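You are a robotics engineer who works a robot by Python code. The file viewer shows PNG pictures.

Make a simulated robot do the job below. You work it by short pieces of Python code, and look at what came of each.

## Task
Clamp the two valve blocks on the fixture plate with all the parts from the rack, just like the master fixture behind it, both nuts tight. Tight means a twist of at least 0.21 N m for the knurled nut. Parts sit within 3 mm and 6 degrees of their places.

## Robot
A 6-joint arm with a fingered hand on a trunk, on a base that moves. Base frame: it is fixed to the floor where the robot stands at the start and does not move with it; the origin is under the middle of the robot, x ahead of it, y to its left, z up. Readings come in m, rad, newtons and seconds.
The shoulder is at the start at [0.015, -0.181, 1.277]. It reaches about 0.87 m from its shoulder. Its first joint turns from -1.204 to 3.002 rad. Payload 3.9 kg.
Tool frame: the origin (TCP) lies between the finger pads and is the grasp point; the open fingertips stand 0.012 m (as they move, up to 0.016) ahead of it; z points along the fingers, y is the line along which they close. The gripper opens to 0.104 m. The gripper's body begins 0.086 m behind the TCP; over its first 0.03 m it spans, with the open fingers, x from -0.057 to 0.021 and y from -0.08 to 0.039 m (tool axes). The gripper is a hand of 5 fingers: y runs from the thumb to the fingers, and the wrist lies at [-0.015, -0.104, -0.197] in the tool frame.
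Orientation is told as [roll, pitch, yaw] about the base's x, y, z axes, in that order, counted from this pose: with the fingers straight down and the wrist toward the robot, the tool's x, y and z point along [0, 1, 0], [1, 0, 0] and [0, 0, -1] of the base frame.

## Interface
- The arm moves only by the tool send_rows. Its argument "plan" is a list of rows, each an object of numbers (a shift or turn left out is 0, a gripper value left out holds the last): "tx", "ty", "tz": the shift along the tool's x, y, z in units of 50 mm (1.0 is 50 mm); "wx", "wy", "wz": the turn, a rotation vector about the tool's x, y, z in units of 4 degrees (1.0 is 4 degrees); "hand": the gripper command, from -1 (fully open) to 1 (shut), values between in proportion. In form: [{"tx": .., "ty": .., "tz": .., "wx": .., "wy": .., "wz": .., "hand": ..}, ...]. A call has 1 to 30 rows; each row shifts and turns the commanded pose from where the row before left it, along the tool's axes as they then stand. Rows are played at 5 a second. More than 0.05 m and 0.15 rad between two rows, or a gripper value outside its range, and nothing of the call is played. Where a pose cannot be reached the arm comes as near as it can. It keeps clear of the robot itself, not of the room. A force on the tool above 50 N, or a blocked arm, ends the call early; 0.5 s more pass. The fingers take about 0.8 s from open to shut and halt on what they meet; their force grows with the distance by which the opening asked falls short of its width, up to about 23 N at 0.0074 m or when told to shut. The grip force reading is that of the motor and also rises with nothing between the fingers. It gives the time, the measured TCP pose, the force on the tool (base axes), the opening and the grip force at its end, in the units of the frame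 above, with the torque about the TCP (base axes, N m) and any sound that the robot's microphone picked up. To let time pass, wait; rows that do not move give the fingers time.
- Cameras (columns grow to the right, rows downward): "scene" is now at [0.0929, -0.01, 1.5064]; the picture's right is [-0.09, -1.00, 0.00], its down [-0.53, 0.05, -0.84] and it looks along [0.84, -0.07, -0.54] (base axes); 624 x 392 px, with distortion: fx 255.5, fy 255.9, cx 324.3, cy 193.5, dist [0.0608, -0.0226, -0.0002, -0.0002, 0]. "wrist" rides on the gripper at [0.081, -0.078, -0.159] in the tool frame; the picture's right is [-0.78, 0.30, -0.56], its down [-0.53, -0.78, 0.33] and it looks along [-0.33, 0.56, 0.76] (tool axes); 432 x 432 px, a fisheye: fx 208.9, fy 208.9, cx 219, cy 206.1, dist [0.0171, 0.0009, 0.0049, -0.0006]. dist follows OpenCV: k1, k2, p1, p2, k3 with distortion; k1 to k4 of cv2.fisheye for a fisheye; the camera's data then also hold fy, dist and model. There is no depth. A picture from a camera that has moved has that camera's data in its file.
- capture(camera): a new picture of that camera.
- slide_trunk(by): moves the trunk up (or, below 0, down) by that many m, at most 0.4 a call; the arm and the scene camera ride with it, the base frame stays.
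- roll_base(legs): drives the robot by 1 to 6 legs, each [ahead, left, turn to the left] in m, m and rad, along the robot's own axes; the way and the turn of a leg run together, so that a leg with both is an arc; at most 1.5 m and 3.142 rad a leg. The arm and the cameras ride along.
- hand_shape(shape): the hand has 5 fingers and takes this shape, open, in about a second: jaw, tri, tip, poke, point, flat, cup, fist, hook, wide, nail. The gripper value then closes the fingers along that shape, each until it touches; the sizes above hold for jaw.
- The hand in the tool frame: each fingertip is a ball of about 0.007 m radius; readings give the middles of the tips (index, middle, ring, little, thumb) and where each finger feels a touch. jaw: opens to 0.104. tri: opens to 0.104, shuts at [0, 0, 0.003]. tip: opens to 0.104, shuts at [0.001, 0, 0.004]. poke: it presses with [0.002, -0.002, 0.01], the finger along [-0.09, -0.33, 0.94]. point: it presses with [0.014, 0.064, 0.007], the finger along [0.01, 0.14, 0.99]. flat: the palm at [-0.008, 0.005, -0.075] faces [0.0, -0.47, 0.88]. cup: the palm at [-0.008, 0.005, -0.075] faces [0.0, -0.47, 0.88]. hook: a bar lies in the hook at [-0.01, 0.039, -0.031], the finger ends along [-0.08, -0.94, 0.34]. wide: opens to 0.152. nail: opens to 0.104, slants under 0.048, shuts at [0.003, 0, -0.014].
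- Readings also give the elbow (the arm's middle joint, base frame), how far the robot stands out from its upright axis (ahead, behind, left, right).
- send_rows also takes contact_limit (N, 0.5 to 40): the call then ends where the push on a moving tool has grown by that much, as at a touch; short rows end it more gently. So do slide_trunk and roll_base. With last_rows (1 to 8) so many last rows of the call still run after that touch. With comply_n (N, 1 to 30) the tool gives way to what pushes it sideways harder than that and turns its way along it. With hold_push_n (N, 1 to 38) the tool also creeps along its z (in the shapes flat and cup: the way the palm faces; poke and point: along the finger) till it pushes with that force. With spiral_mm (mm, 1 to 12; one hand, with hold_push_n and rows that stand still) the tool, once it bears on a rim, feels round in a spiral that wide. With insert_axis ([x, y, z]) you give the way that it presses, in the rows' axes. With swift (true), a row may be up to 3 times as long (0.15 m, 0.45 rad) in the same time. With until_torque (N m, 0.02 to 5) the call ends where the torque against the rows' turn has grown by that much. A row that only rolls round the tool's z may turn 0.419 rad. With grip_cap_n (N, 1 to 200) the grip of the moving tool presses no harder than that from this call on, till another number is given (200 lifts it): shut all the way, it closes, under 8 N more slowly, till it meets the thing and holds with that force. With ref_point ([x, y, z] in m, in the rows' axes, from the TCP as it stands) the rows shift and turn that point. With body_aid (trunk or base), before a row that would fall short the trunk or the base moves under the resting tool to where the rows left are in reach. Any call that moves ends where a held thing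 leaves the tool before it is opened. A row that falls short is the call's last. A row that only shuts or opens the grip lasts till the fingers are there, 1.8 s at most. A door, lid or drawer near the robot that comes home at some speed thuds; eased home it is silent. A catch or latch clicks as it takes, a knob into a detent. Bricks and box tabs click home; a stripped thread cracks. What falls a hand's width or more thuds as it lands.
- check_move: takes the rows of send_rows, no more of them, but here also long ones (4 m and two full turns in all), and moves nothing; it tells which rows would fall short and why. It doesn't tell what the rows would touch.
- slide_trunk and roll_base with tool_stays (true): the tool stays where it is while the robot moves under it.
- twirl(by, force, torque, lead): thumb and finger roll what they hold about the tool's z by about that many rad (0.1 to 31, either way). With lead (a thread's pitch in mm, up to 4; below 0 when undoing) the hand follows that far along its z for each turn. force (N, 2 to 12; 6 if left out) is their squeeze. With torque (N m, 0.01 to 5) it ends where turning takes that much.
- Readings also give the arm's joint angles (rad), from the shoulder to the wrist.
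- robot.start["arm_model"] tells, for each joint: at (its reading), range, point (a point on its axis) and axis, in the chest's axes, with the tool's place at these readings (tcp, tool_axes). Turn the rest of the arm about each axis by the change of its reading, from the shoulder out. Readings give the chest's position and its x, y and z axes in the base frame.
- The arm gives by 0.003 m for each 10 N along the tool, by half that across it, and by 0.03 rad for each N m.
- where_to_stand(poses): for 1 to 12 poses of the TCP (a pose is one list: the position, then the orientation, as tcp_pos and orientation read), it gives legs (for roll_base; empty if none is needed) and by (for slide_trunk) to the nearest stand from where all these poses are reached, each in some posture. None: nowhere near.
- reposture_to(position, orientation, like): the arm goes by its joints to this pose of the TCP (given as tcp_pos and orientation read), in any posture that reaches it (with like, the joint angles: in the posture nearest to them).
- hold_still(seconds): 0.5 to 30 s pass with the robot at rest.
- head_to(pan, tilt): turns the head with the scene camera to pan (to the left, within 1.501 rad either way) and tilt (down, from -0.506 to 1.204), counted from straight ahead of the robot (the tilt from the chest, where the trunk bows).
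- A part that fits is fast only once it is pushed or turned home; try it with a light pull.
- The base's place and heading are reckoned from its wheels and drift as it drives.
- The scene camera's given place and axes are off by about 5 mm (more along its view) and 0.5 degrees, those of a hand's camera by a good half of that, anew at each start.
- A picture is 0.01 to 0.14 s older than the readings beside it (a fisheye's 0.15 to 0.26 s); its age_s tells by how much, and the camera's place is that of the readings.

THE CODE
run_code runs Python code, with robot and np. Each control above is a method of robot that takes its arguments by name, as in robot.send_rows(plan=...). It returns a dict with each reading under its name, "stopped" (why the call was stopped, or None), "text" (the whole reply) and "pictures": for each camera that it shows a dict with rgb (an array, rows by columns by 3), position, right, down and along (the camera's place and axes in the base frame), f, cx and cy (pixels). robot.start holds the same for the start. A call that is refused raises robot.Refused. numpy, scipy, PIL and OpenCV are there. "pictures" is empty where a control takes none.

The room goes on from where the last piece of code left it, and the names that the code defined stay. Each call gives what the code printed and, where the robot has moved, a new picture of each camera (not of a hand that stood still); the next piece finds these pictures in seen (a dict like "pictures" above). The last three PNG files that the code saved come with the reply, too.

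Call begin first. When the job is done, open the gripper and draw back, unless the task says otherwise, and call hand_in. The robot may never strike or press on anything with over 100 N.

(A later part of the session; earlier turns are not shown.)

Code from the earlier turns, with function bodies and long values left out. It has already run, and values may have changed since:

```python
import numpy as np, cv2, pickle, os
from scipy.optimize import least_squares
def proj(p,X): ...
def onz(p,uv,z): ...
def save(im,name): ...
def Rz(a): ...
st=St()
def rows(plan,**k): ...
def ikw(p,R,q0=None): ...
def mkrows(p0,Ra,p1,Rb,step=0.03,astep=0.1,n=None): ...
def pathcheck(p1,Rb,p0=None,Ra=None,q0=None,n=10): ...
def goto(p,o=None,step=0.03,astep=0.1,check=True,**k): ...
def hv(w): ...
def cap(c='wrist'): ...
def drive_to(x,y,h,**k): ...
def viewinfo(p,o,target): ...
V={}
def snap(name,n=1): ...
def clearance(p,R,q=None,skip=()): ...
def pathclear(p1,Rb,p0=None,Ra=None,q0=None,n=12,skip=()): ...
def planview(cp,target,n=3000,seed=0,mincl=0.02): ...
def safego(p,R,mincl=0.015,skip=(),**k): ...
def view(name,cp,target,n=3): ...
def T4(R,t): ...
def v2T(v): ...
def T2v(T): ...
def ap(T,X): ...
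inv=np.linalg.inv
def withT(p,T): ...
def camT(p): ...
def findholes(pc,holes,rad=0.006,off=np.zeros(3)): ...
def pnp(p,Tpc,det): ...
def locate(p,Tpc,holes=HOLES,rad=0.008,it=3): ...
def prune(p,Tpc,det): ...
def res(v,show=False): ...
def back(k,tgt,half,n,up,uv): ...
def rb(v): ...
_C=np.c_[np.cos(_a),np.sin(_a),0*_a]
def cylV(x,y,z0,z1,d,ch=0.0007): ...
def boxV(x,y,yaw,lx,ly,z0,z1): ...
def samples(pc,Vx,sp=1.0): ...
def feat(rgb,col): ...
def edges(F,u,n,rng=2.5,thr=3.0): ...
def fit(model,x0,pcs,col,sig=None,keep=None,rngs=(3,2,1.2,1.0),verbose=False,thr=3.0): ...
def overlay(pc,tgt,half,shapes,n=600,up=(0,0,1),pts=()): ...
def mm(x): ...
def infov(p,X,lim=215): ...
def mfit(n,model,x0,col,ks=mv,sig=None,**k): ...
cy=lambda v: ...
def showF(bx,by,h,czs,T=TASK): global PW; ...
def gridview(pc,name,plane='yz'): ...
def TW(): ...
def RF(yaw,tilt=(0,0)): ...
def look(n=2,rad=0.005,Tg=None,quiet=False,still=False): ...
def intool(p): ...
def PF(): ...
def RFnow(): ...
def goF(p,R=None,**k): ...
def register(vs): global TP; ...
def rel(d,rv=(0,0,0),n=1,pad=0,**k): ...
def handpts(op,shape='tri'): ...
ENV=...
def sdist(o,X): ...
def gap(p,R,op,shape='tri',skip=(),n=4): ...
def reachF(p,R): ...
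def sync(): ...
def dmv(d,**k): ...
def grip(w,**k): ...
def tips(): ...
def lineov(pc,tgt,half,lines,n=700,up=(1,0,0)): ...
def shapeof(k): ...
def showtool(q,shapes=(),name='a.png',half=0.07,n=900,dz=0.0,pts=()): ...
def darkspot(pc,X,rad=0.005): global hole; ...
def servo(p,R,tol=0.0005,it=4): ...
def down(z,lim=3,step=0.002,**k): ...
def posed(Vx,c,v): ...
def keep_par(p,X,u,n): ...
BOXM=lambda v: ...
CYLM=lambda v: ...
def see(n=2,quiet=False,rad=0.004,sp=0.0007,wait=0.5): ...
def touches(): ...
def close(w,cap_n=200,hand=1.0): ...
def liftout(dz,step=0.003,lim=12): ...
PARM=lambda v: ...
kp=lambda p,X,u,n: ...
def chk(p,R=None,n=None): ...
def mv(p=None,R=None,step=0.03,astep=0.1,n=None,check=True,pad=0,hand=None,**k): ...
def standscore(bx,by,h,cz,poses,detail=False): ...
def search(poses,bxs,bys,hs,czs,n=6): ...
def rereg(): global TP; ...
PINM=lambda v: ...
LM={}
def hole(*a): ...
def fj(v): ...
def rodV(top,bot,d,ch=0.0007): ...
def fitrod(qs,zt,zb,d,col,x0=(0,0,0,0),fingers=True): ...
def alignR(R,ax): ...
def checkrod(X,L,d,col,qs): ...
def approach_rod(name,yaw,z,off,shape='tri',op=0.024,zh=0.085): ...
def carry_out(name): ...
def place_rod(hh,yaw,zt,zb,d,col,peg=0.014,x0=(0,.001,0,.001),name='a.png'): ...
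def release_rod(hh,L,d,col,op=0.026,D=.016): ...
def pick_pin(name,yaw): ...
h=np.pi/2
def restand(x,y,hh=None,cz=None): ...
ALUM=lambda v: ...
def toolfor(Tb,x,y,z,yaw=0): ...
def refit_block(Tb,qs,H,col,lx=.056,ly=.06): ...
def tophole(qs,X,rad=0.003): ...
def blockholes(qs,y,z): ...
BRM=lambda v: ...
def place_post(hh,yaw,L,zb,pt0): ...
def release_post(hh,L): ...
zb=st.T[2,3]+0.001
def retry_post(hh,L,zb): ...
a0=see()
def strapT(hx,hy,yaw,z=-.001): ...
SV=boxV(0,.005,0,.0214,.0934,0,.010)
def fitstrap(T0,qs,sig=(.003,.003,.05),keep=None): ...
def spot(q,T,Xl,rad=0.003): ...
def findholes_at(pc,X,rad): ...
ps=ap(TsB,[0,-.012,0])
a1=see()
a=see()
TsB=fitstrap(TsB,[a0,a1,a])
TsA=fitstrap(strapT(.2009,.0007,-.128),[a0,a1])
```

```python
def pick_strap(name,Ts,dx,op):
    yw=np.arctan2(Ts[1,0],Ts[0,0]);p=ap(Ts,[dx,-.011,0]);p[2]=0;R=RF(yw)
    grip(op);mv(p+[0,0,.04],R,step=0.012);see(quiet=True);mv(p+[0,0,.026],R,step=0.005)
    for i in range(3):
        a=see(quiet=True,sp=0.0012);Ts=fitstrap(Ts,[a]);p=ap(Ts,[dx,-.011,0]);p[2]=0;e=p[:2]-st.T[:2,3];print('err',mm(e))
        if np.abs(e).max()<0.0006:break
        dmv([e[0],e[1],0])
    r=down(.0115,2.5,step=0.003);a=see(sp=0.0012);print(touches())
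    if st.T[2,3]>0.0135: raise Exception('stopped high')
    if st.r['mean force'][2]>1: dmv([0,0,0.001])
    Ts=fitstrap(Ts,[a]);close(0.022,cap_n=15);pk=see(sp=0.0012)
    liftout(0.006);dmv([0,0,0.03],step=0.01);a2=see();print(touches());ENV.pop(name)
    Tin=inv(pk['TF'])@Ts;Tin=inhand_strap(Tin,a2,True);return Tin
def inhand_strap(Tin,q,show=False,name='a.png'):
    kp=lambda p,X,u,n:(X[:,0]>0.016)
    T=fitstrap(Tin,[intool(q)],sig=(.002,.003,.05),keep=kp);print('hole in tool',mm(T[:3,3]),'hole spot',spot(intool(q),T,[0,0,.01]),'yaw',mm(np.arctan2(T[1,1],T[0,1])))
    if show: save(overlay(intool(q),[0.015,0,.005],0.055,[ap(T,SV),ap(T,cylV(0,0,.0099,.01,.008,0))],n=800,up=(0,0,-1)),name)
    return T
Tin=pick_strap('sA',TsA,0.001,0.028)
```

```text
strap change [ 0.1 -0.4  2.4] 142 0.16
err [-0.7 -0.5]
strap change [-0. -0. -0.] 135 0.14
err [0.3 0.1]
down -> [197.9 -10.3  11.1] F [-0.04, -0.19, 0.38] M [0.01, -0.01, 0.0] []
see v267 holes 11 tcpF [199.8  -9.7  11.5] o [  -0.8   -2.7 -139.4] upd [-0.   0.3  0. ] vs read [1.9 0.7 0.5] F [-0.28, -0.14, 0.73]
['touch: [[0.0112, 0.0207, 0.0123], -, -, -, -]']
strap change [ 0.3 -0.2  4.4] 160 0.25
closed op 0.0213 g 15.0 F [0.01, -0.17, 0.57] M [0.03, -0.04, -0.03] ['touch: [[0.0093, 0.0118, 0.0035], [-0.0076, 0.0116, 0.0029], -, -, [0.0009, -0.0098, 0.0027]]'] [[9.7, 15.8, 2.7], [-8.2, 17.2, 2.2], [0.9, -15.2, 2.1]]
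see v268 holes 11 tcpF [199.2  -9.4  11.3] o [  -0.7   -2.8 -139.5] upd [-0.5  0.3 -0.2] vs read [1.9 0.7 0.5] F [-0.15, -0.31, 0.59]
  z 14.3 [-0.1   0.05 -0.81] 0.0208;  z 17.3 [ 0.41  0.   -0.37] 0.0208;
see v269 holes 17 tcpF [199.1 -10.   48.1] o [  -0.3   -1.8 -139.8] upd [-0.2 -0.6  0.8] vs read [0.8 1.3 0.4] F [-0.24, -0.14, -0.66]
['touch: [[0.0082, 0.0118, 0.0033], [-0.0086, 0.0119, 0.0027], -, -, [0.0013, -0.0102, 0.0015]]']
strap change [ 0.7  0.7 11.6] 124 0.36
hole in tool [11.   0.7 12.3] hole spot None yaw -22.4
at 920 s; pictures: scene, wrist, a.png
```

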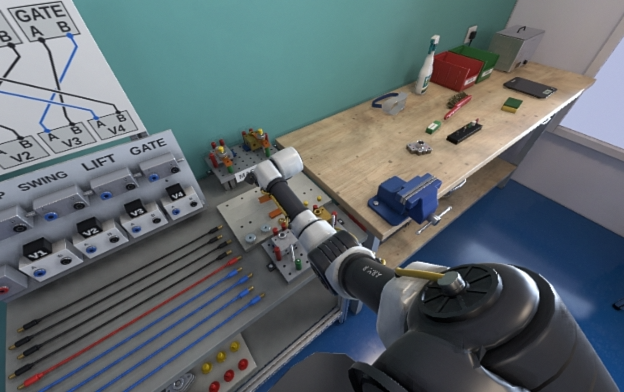

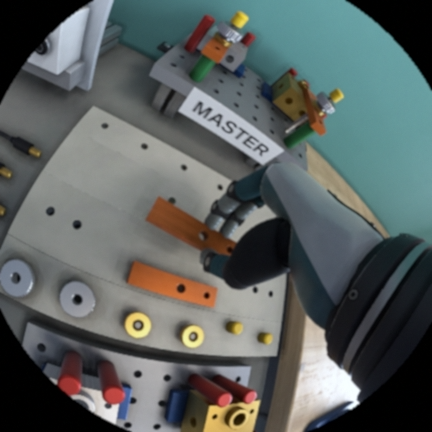

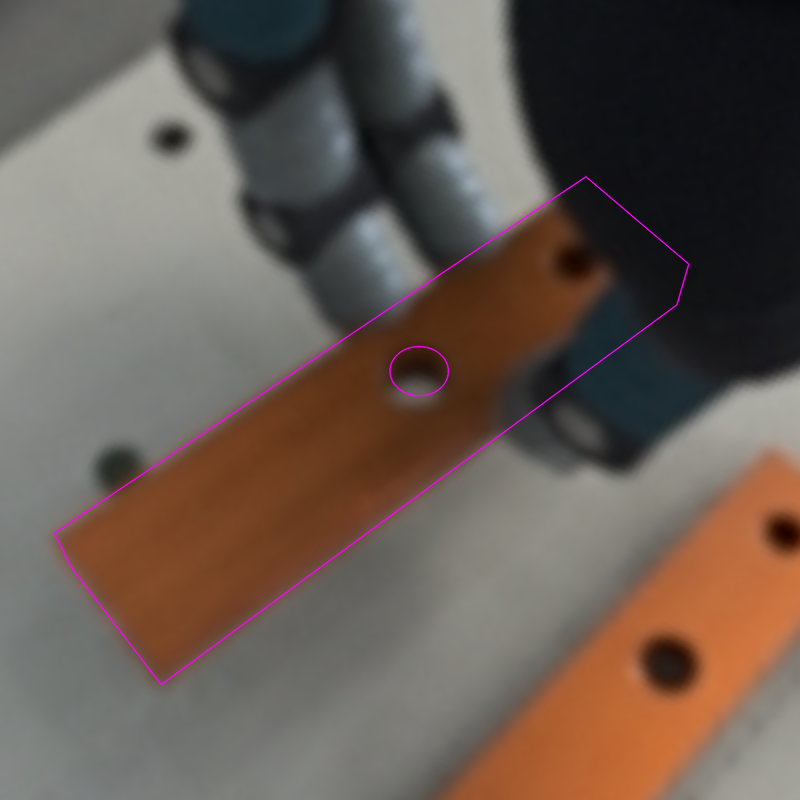

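```python
def holecentre(pc,X,R_,col='orange',rad=0.003):
    """centre of a round gap in a coloured, level face; pc in the frame of X"""
    f=pc['rgb'].astype(np.float32);F=(f[...,0]-f[...,2]) if col=='orange' else feat(pc['rgb'],col)
    s_=0.0002;ii=np.arange(-55,56)*s_;GX,GY=np.meshgrid(ii,ii,indexing='ij')
    m=proj(pc,np.array(X)+np.stack([GX,GY,0*GX],-1)).astype(np.float32);pa_=cv2.remap(F,m[...,0],m[...,1],cv2.INTER_CUBIC)
    c=np.zeros(2)
    for k in range(8):
        D=np.hypot(GX-c[0],GY-c[1]);ring=(D>R_+0.0018)&(D<R_+0.003)
        A=np.c_[np.ones(ring.sum()),GX[ring],GY[ring]];co=np.linalg.lstsq(A,pa_[ring],rcond=None)[0];bg=np.maximum(co[0]+co[1]*GX+co[2]*GY,8)
        dk=(bg-pa_)/bg;mx=np.percentile(dk[D<R_*0.7],50);w=np.clip(dk-0.25*mx,0,0.5*mx)*(D<R_+0.0018)
        c=np.array([(w*GX).sum(),(w*GY).sum()])/max(w.sum(),1e-9)
        if np.linalg.norm(c)>rad+0.001: return None
    return np.array(X)+[c[0],c[1],0]
def strap_in(Tin,q):
    pc=intool(q);H=holecentre(pc,ap(Tin,[0,0,.01]),.004);E=holecentre(pc,ap(Tin,[0,-.03,.01]),.003)
    T=fitstrap(Tin,[pc],sig=(.002,.003,.05),keep=lambda p,X,u,n:(X[:,0]>0.016));toe=ap(T,[0,.04,.01])
    print('stud hole',None if H is None else mm(H),'heel',None if E is None else mm(E),'outline hole',mm(T[:3,3]),'toe',mm(toe))
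    if H is not None:
        d=toe-(E if E is not None else H);yw=np.arctan2(d[1],d[0]);T=T4(Rz(yw)@np.array([[0,1,0],[1,0,0],[0,0,-1.]]),H+[0,0,.01]);print('yaw in hand',mm(yw))
    return T
Tin=strap_in(Tin,V['v%d'%st.n])
mv([.19,0,.14],0.);mv([.08,0,.15],-0.4);restand(0.5,0.37,0.02)
def strap_goal(Tin,y,z): return T4(Rz(-h),[-.03,y,z])@inv(Tin)
mv([-.02,0.03,.15],-1.0);T=strap_goal(Tin,.075,.115);mv(T[:3,3],T[:3,:3]);a=see();Tin=strap_in(Tin,a)
T=strap_goal(Tin,.075,.089);mv(T[:3,3],T[:3,:3],step=0.008);b=see();Tin=strap_in(Tin,b);print('hole at',mm((b['TF']@Tin)[:3,3]))
showtool(b,[ap(b['TF']@Tin,SV),ap(b['TF']@Tin,cylV(0,0,.0099,.01,.008,0)),shapeof('studL')],half=0.06,dz=0.005);
```

```text
strap change [0.  0.  0.2] 124 0.35
stud hole [12.5 -0.5  2.3] heel None outline hole [11.   0.7 12.3] toe [51.  -0.1  2.3]
yaw in hand 9.9
base [0.4961, 0.3716, 0.055] None
base [0.4988, 0.3693, 0.011] None
look v270 pnp 15 0.06 tcpF [ 80.9  -0.7 149.4] o [  -0.1    7.7 -401.8] pnp-read [-2.7 -0.9  0.1] [ 0.2 -2.2 -4.8]
see v271 holes 19 tcpF [-42.4  74.3 127.8] o [    2.      3.2 -1562.2] upd [ 0.1 -0.1  0.5] vs read [1.4 1.7 0.1] F [-0.09, -0.12, -0.61]
strap change [-0.  -1.7 25.1] 74 0.12
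stud hole [13.  -1.1  2.3] heel None outline hole [10.8 -0.5 12.3] toe [50.8 -1.2  2.3]
yaw in hand -1.0
see v272 holes 17 tcpF [-43.7  74.  102.2] o [   -1.3     4.7 -1570.8] upd [-0.7  0.1  0.8] vs read [-0.   1.9 -1. ] F [-0.19, 0.1, -0.77]
strap change [ -0.9  -2.4 -16. ] 61 0.64
stud hole [12.5 -1.6  2.3] heel None outline hole [10.6 -2.  12.3] toe [50.6 -1.4  2.3]
yaw in hand 6.3
hole at [-31.2  75.7  89.8]
at 934 s; pictures: scene, wrist, a.png
```

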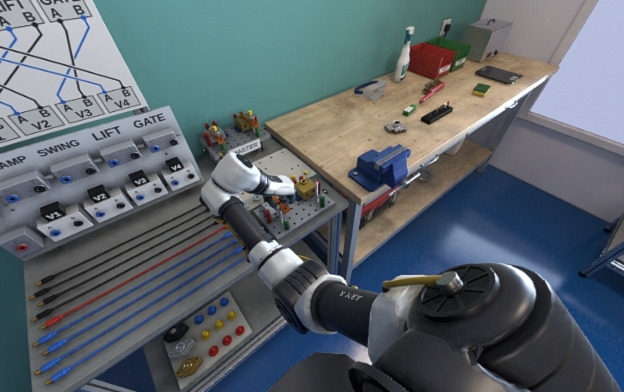

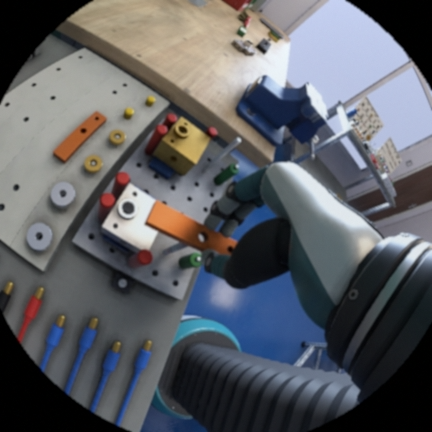

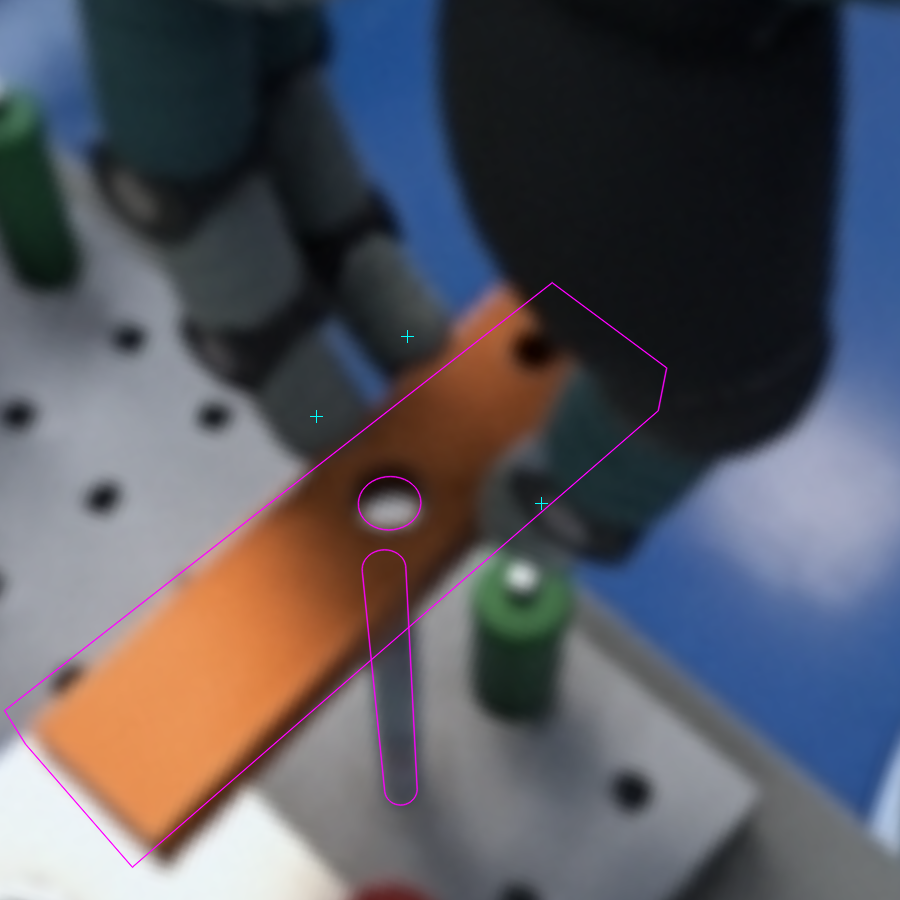

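```python
def fitmulti(parts,T0,pcs,sig,rngs=(3.5,2.5,1.5,1.0)):
    """parts: (vertices, colour, keep, weight); pose change v in the part's own frame with a true prior"""
    sig=np.array(sig,float);x=np.zeros(6);M=lambda v,Vx:ap(T0@v2T(v),Vx)
    for rng in rngs:
        D=[]
        for Vx,col,keep,w in parts:
            for p in pcs:
                W_=M(x,Vx);i,j,t,u,n=samples(p,W_,0.7);d,ok,b=edges(feat(p['rgb'],col),u,n,rng if w==1 else min(rng,1.8),2.0)
                if keep is not None: ok&=keep(Vx[i]*(1-t[:,None])+Vx[j]*t[:,None],u,p)
                if ok.sum()>3: D.append((p,(Vx[i]*(1-t[:,None])+Vx[j]*t[:,None])[ok],(u+n*d[:,None])[ok],n[ok],w))
        def f(z): return np.r_[np.concatenate([w*np.sum((proj(p,M(z*sig,Xl))-e)*n,1) for p,Xl,e,n,w in D]),z*1.0]
        s=least_squares(f,x/sig,loss='soft_l1',f_scale=0.15*rng+0.15);x=s.x*sig
    return T0@v2T(x),x,round(float(1.48*np.median(np.abs(s.fun[:-6]))),2)
SV=boxV(0,.005,0,.0216,.0936,0,.010)
disc=lambda y,d:np.vstack([_C*d/2+[0,y,.01],_C*d/2*0.99+[0,y,.00999]])
def strap6(T0,q,show=None):
    pc=intool(q)
    T,x,r=fitmulti([(SV,'orange',lambda X,u,p:(X[:,1]>0.006)|((X[:,1]<-0.026)&(X[:,1]>-0.034)&(X[:,0]>0)),1),(disc(0,.008),'any',None,1.5),(disc(-.03,.006),'dark',None,1.5)],T0,[pc],[.0015,.0015,.0006,.04,.04,.04])
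    print('strap6',mm(x),r,'hole underside in tool',mm(T[:3,3]),'yaw',mm(np.arctan2(T[1,1],T[0,1])),'toe down',mm(T[2,1]),'roll',mm(T[2,0]))
    im=overlay(pc,[0.012,0,.005],0.052,[ap(T,SV),ap(T,disc(0,.008)),ap(T,disc(-.03,.006))],n=640,up=(0,0,-1))
    return T,im
Tg=T4(np.array([[0,1,0],[1,0,0],[0,0,-1.]]),[.0113,-.0003,.0123]);ims=[]
for k in ['v268','v269','v272']:
    T_,im=strap6(Tg,V[k]);ims.append(im)
save(np.hstack(ims),'a.png')
```

```text
strap6 [  2.3  -0.4  -1.5  -8.7 -71.3  27.6] 0.29 hole underside in tool [10.9  2.  13.8] yaw -27.3 toe down 9.6 roll -71.1
strap6 [  1.9  -0.7  -2.3 -51.8  -7.5  -7.3] 0.31 hole underside in tool [10.6  1.6 14.6] yaw 7.5 toe down 51.8 roll -7.7
strap6 [  1.5  -1.6  -2.8 -42.5 -29.2  68.7] 0.23 hole underside in tool [ 9.7  1.2 15.1] yaw -68.2 toe down 43.4 roll -27.7
at 934 s; pictures: a.png
```

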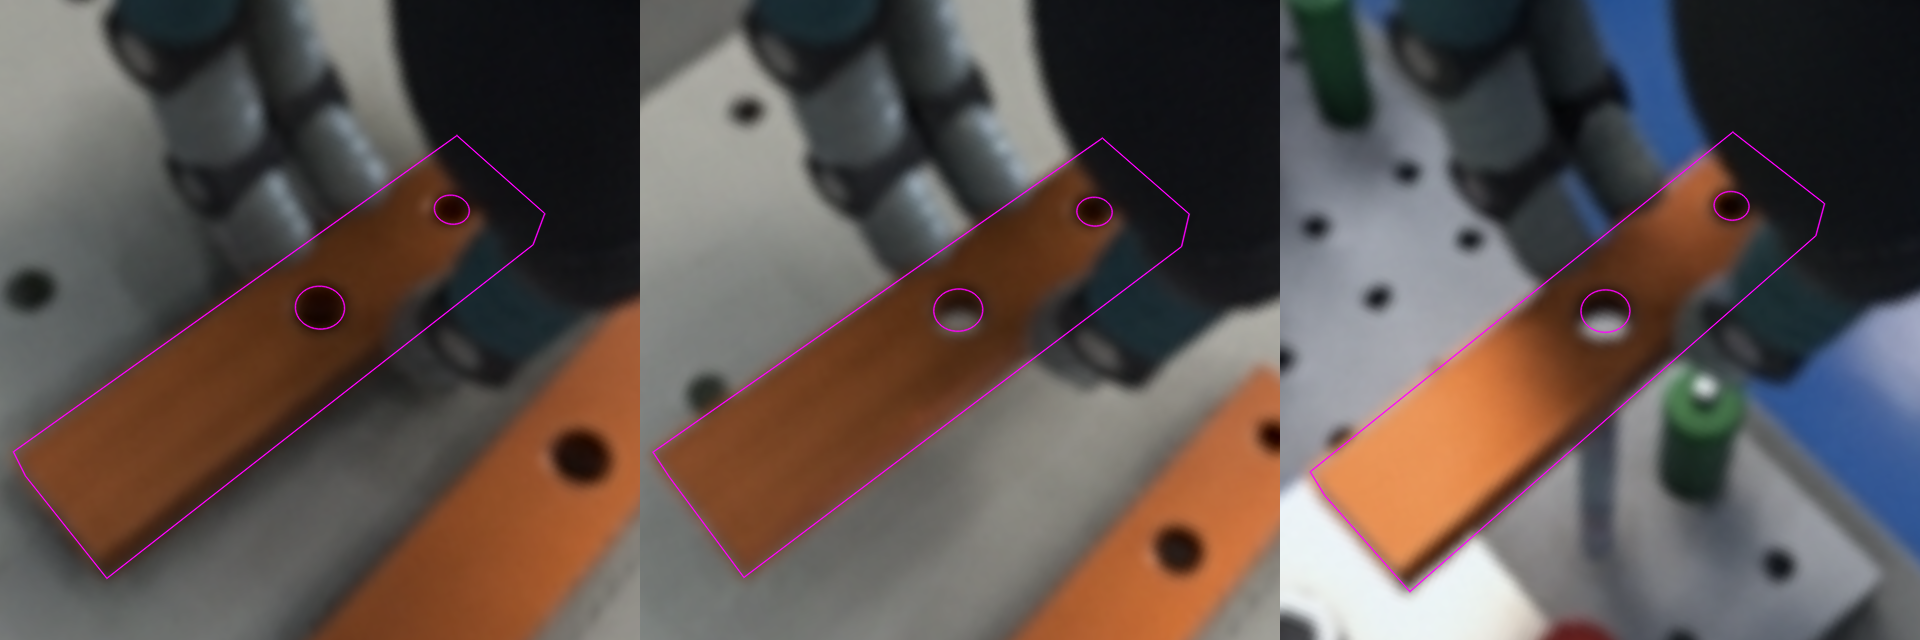

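```python
import inspect
q=see(); V['v300']=q
print(q.keys()); print(mm(q['TF'][:3,3]), q['TF'][:3,:3])
from PIL import Image
Image.fromarray(q['rgb']).resize((1296,1296),Image.LANCZOS).save('w.png')
stud=cylV(-.03,.075,0,.084,.003) if False else None
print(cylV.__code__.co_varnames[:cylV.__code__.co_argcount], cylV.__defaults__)
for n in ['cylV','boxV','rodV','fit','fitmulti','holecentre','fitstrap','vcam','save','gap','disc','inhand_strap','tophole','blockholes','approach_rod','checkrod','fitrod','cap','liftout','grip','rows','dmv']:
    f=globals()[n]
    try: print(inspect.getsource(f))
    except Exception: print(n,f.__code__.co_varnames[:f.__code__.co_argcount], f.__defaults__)
```

```text
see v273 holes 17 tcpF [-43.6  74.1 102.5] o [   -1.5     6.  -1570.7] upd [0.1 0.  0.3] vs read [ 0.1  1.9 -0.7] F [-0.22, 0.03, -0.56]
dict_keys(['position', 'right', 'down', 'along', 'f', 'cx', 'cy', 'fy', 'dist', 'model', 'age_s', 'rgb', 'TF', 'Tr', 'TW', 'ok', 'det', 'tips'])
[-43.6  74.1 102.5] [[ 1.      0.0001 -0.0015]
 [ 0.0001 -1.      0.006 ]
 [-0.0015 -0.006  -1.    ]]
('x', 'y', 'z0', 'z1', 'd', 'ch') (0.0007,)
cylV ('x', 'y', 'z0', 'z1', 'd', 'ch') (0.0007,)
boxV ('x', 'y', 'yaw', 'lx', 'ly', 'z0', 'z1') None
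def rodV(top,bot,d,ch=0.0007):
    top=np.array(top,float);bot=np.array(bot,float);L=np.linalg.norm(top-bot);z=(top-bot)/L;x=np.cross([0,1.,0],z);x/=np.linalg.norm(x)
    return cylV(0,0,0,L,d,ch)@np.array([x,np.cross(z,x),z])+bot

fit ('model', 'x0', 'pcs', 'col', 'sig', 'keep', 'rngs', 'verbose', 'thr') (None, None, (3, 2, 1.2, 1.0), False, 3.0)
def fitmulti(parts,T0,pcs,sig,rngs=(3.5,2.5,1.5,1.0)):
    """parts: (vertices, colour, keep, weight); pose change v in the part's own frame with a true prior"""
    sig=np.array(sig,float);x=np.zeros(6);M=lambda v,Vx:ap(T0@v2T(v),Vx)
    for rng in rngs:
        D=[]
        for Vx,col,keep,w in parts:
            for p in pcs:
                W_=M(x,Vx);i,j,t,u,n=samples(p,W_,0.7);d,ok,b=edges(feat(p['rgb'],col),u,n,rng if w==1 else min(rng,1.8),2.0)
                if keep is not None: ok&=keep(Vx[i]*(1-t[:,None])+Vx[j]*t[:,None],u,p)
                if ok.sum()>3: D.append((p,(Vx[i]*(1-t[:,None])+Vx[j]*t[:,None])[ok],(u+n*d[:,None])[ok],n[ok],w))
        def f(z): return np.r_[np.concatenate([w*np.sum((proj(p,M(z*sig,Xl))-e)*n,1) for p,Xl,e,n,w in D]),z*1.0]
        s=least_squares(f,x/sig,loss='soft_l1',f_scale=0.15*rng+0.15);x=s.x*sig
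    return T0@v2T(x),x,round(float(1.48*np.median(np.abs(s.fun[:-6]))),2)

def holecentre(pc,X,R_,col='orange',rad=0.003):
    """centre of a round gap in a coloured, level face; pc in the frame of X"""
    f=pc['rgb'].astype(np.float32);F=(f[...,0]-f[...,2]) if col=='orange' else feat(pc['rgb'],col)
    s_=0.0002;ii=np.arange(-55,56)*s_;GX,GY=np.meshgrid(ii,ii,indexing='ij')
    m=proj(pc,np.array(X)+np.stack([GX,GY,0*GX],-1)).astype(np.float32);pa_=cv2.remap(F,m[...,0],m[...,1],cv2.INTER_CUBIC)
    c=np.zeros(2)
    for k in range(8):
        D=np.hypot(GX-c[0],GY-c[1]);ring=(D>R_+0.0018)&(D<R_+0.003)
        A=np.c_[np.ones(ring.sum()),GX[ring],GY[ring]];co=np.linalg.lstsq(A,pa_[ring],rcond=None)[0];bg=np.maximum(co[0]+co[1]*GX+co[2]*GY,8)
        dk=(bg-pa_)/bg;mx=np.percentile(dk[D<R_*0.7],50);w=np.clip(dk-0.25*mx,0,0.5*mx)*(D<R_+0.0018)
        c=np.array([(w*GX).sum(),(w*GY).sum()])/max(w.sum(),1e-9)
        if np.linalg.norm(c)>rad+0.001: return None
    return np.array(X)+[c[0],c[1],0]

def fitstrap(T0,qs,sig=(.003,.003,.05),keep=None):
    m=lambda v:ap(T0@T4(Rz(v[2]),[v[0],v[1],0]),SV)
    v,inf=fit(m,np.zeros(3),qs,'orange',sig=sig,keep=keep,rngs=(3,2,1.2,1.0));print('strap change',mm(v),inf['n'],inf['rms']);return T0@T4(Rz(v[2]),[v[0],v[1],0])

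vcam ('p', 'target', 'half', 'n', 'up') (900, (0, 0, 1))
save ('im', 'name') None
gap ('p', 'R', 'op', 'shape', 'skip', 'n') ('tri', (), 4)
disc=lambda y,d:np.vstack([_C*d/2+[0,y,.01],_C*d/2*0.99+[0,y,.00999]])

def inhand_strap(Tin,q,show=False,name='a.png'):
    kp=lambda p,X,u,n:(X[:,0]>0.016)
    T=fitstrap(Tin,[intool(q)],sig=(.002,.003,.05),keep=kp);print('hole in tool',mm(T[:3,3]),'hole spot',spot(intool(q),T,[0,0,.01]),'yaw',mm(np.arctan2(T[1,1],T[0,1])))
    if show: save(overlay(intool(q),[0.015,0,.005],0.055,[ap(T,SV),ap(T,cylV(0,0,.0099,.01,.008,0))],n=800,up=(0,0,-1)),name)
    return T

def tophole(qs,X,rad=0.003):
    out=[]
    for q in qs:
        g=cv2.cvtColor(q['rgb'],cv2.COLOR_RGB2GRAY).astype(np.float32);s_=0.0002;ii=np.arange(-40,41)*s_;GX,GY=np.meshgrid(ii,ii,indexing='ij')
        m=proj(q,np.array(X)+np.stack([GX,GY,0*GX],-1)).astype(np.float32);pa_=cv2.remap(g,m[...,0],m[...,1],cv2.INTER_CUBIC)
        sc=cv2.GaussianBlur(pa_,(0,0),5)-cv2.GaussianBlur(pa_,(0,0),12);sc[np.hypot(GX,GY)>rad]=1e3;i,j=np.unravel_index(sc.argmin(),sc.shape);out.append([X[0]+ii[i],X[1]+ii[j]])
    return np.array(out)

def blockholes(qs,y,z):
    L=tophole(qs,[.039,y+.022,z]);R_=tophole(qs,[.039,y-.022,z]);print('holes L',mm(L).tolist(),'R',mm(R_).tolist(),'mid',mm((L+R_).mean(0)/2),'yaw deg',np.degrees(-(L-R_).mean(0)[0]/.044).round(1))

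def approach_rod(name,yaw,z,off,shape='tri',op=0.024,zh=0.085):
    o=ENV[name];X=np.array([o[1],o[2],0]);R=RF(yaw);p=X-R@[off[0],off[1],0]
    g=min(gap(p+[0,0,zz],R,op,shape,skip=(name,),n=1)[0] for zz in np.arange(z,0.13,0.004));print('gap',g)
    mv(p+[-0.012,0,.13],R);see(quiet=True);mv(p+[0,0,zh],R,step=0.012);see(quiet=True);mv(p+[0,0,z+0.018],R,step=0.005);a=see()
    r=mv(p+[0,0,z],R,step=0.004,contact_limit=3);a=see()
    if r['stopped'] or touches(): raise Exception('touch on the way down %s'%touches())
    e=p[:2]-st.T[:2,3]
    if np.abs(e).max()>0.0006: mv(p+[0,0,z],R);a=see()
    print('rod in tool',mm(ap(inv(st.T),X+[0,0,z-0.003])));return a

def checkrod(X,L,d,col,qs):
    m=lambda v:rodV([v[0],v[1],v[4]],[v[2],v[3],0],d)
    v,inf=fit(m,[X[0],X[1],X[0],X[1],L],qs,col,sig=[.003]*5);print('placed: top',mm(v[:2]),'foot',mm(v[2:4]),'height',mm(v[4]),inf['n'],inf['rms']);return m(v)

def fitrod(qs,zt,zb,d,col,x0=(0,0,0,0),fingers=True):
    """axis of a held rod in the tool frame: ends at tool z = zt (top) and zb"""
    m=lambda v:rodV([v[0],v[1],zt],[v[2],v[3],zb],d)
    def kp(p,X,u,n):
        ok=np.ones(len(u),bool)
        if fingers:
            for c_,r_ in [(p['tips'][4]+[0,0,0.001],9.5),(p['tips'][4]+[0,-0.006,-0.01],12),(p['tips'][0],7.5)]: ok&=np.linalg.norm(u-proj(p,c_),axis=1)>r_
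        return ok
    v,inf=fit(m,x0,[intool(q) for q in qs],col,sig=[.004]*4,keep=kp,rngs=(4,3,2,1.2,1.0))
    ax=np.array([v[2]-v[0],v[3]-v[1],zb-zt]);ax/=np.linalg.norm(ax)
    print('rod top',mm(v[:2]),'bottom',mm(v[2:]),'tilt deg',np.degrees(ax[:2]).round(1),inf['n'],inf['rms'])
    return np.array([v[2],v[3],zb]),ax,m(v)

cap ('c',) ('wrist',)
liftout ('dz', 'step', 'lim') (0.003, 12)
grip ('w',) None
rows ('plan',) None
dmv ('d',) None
at 935 s; pictures: scene, wrist, w.png
```

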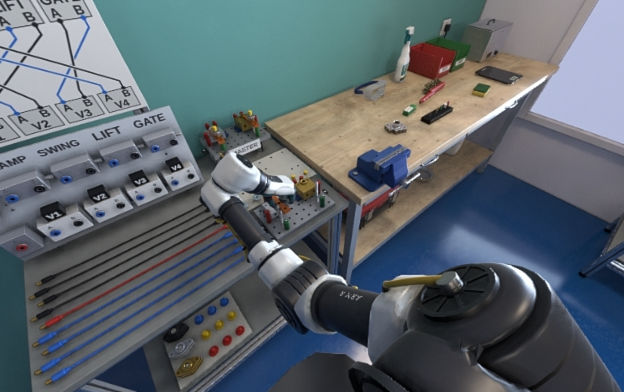

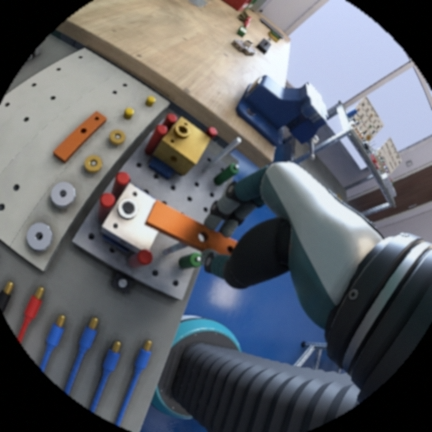

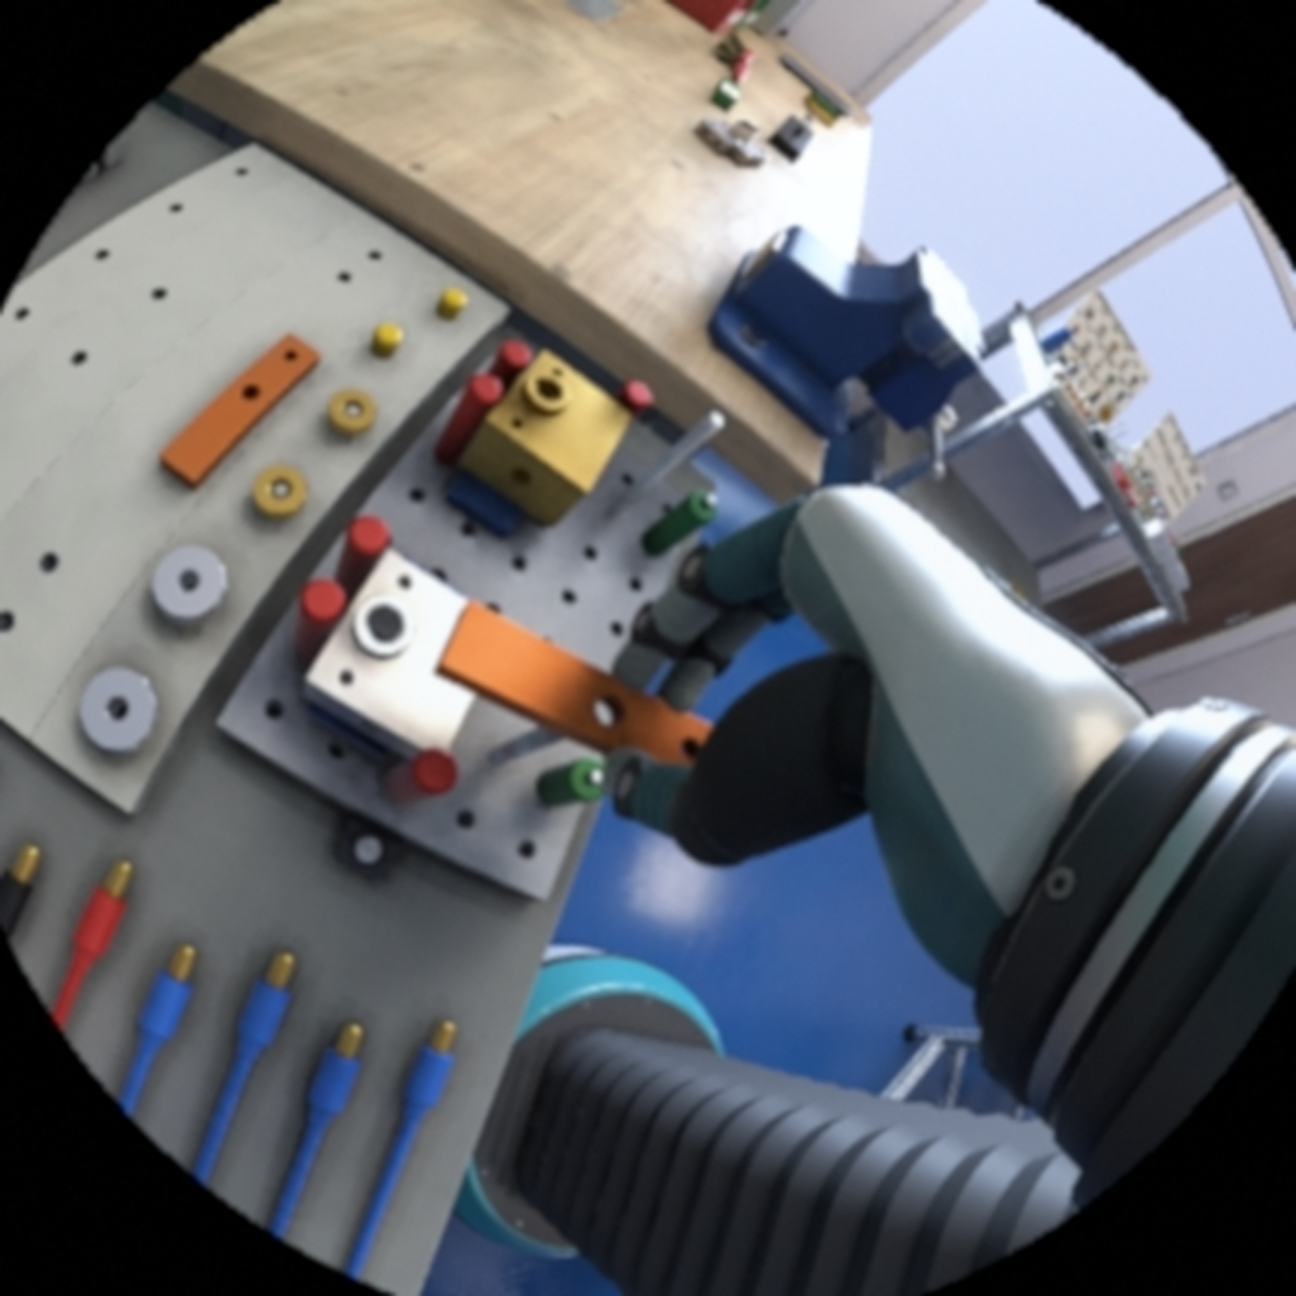

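```python
studL=cylV(-.03,.075,0,.084,.006); postL=cylV(-.06,.075,0,.036,.012)
print(mm(Tg), mm(Tin))
T,im=strap6(Tg,q)
im2=overlay(q,[-.03,.075,.09],0.04,[studL],n=640)
im3=overlay(q,[-.03,.075,.09],0.04,[],n=640)
save(np.hstack([np.array(im),np.array(im2),np.array(im3)]),'a.png')
print(mm(q['tips']))
print(mm(V['v268']['tips']))
```

```text
[[    0.   1000.      0.     11.3]
 [ 1000.      0.      0.     -0.3]
 [    0.      0.  -1000.     12.3]
 [    0.      0.      0.   1000. ]] [[   -6.3  1000.      0.     12.5]
 [ 1000.      6.3     0.     -1.6]
 [    0.      0.  -1000.     12.3]
 [    0.      0.      0.   1000. ]]
strap6 [ 1.1 -1.3 -2.5  0.5 17.5 87.9] 0.24 hole underside in tool [10.   0.8 14.8] yaw -87.9 toe down -1.3 roll 17.5
[[  9.2  16.2   4.2]
 [ -8.3  16.7   3. ]
 [-25.2  -3.7 -66.1]
 [-37.4  -5.9 -70. ]
 [ -1.  -15.6   1.9]]
[[  9.7  15.8   2.7]
 [ -8.2  17.2   2.2]
 [-25.2  -3.7 -66.1]
 [-37.4  -5.9 -70. ]
 [  0.9 -15.2   2.1]]
at 935 s; pictures: a.png
```

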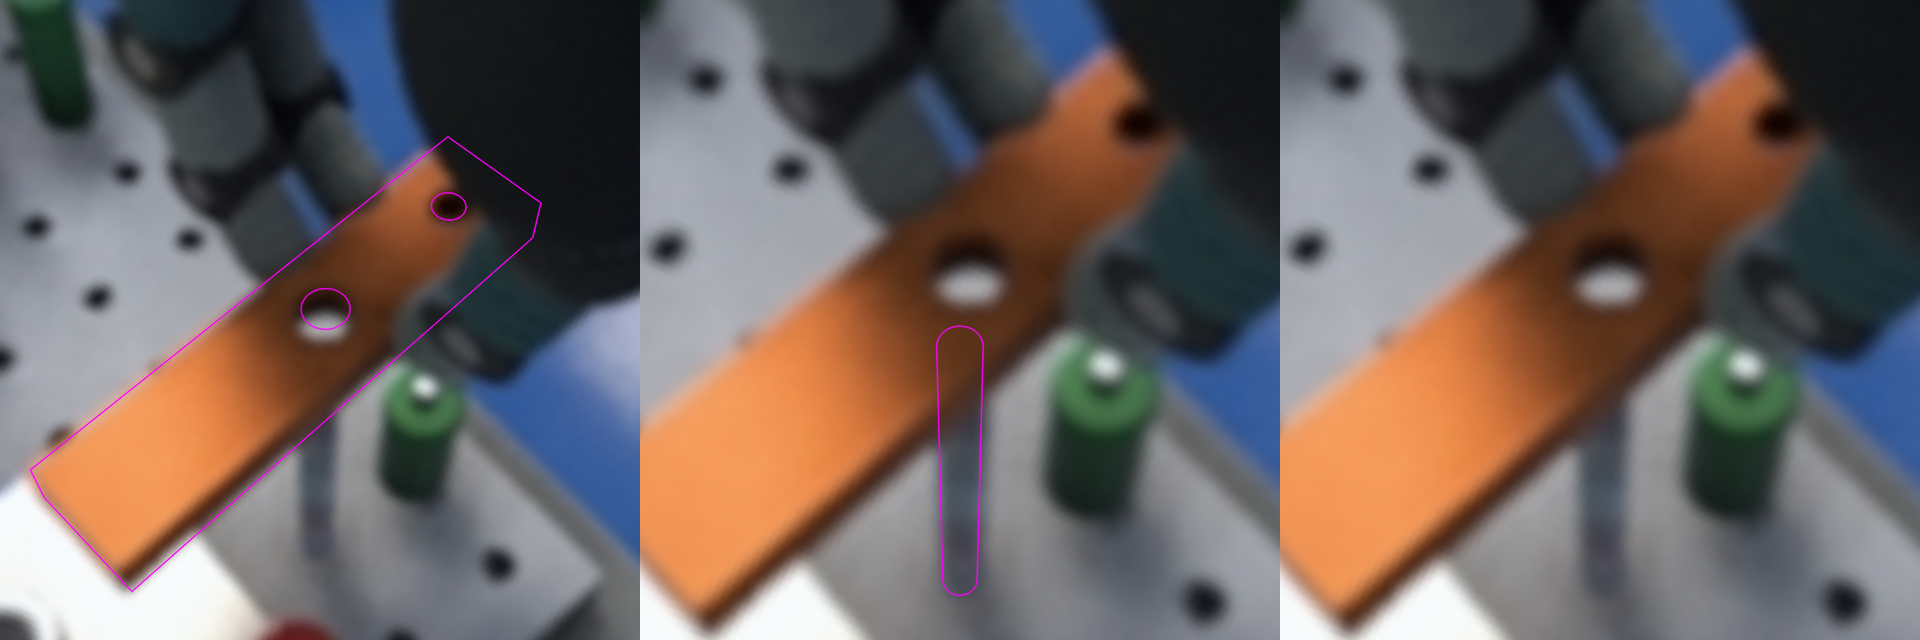

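```python
M0=np.array([[0,1,0],[1,0,0],[0,0,-1.]])
Tin=T4(Rz(-0.072)@M0,[.0113,-.0005,.013])
G=strap_goal(Tin,.075,.0875);print(mm(G[:3,3]))
q=servo(G[:3,3],G[:3,:3]);V['v301']=q
Tsf=q['TF']@Tin
T,im=strap6(Tin,q)
im2=overlay(q,[-.03,.075,.085],0.05,[studL,ap(Tsf,SV),ap(Tsf,disc(0,.008))],n=640)
im3=overlay(q,[-.03,.075,.085],0.05,[],n=640)
save(np.hstack([np.array(im),np.array(im2),np.array(im3)]),'a.png')
```

```text
[-41.3  75.3 100.5]
servo 1 pnp 16 err [-0.2 -0.4 -0.5] rot [-0.7  2.6 -2. ]
strap6 [  1.7  -1.3  -2.  -18.2  12.  -29. ] 0.22 hole underside in tool [10.1  1.3 15. ] yaw -43.1 toe down 18.3 roll 11.7
at 936 s; pictures: scene, wrist, a.png
```

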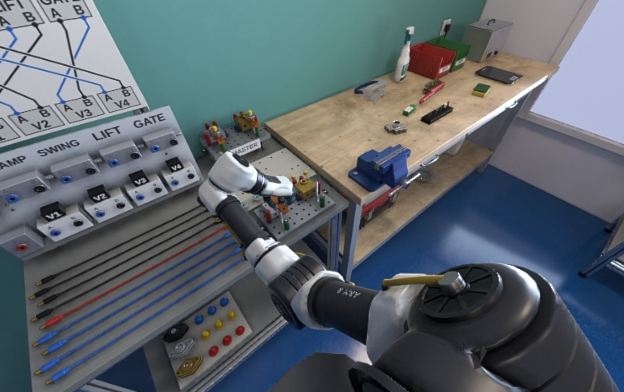

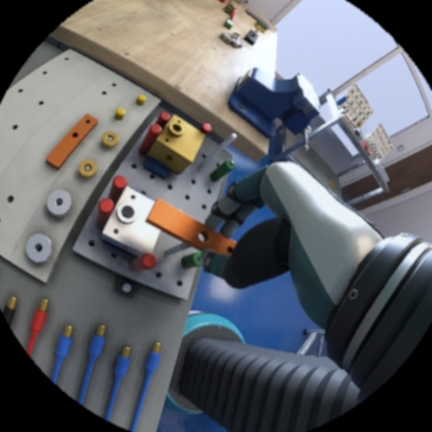

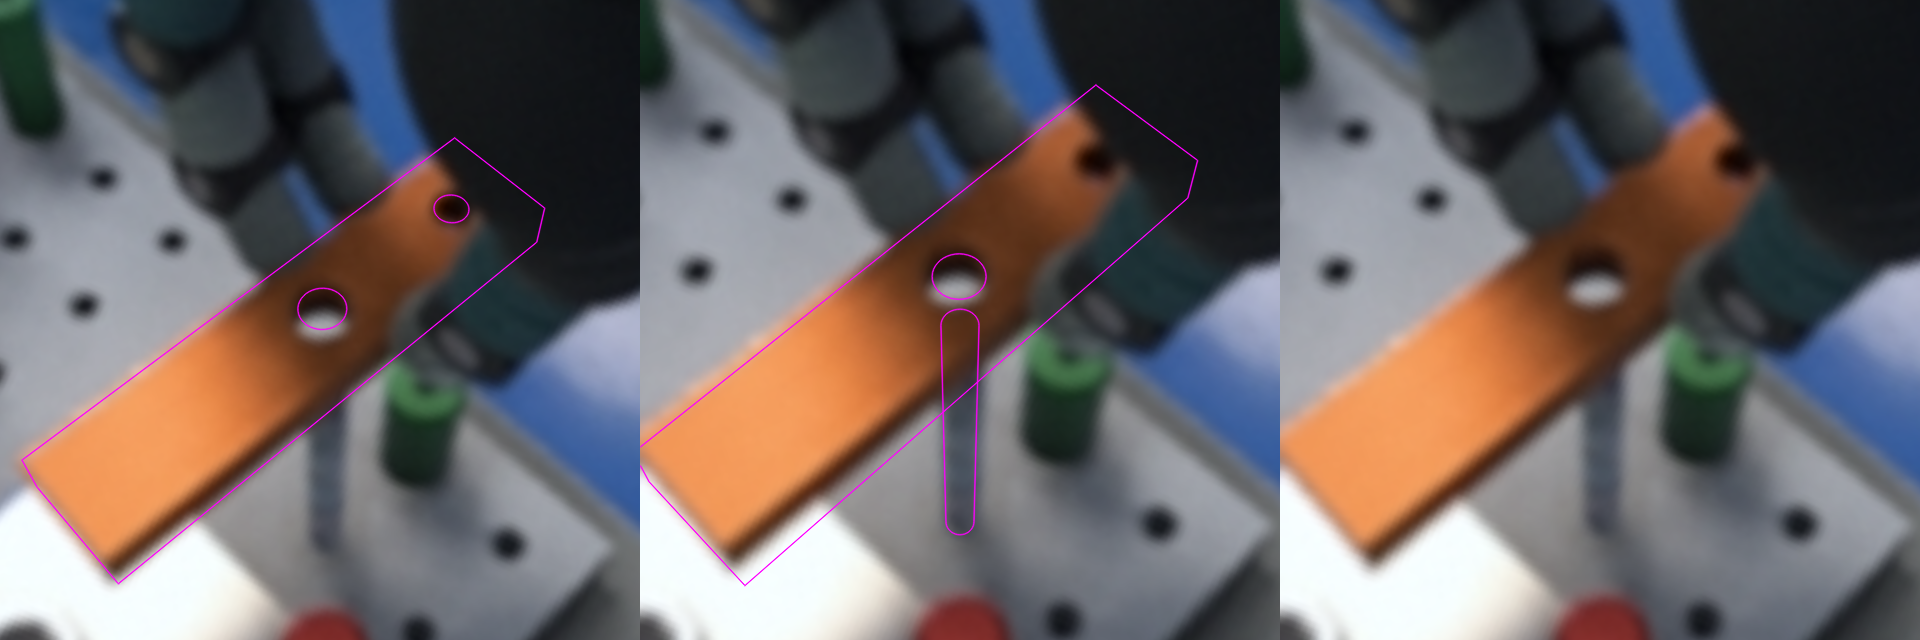

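```python
r=down(.088,2,step=0.002);print(r['stopped'])
q=see();V['v302']=q;print(touches())
Tsf=q['TF']@Tin
im2=overlay(q,[-.03,.075,.08],0.05,[studL,ap(Tsf,SV),ap(Tsf,disc(0,.008))],n=800)
im3=overlay(q,[-.03,.075,.08],0.05,[],n=800)
save(np.hstack([np.array(im2),np.array(im3)]),'a.png')
```

```text
down -> [-43.   72.7  88. ] F [0.02, -0.07, -0.68] M [0.0, 0.02, -0.02] []
None
see v275 holes 16 tcpF [-41.5  76.   87.5] o [   -3.3    -1.  -1644.7] upd [ 0.   1.1 -0.5] vs read [ 1.4  3.3 -0.6] F [-0.1, -0.13, -0.6]
['touch: [[0.008, 0.0109, 0.0046], [-0.0096, 0.0124, 0.0033], -, -, [0.0002, -0.0102, 0.0015]]']
at 939 s; pictures: scene, wrist, a.png
```

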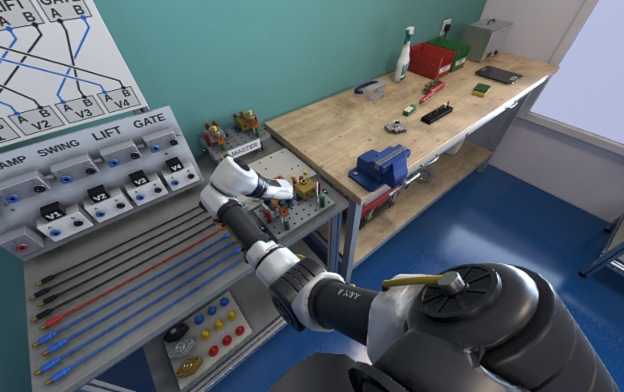

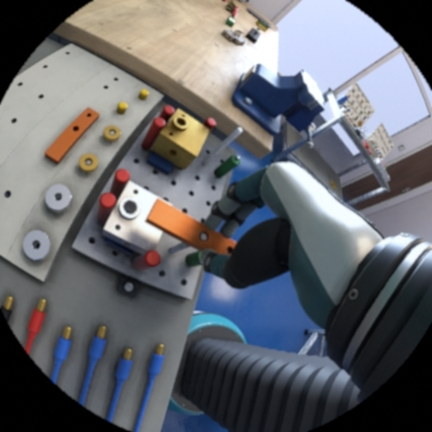

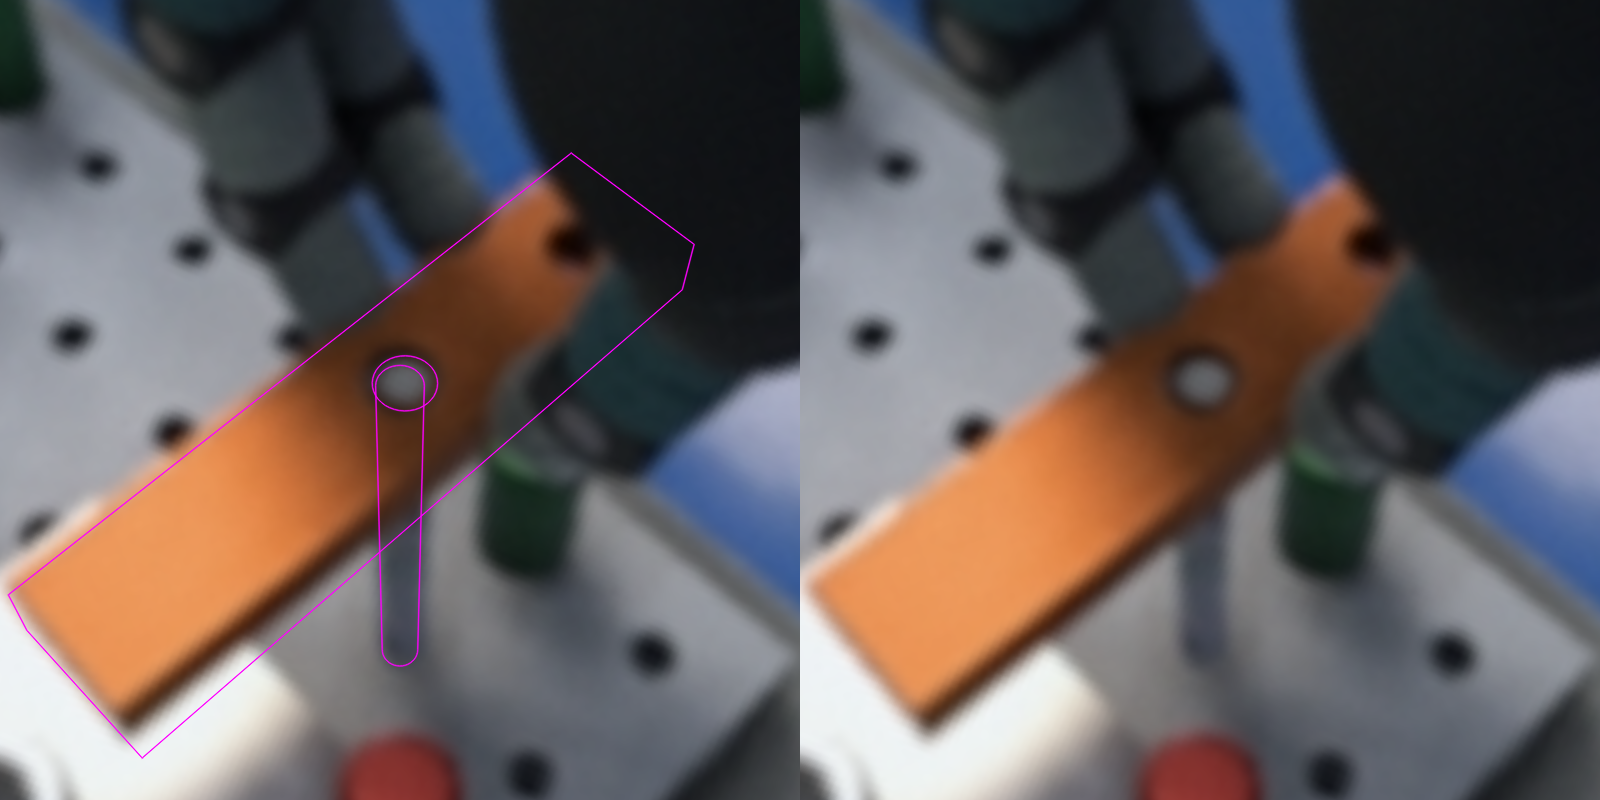

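```python
r=down(.072,2,step=0.003);q=see(quiet=True)
G=strap_goal(Tin,.075,.045);print(mm(G[:3,3]))
r=mv(G[:3,3],G[:3,:3],step=0.003,contact_limit=2);print(r['stopped'])
q=see();V['v303']=q;print(touches())
Tsf=q['TF']@Tin
im2=overlay(q,[-.03,.075,.05],0.055,[studL,postL,ap(Tsf,SV),ap(Tsf,disc(0,.008)),ap(Tsf,disc(-.03,.006))],n=800)
im3=overlay(q,[-.03,.075,.05],0.055,[],n=800)
save(np.hstack([np.array(im2),np.array(im3)]),'a.png')
```

```text
down -> [-41.7  74.2  72.1] F [-0.09, 0.43, -0.88] M [0.02, 0.04, -0.01] []
[-41.3  75.3  58. ]
None
see v277 holes 13 tcpF [-40.4  75.6  58.4] o [    1.2    -5.3 -1645.3] upd [0.9 0.3 0.4] vs read [1.2 2.5 0.7] F [-0.66, 0.44, 0.17]
['touch: [[0.0077, 0.0109, 0.0041], [-0.0095, 0.0122, 0.0045], -, -, [0.0, -0.0115, 0.002]]']
at 944 s; pictures: scene, wrist, a.png
```

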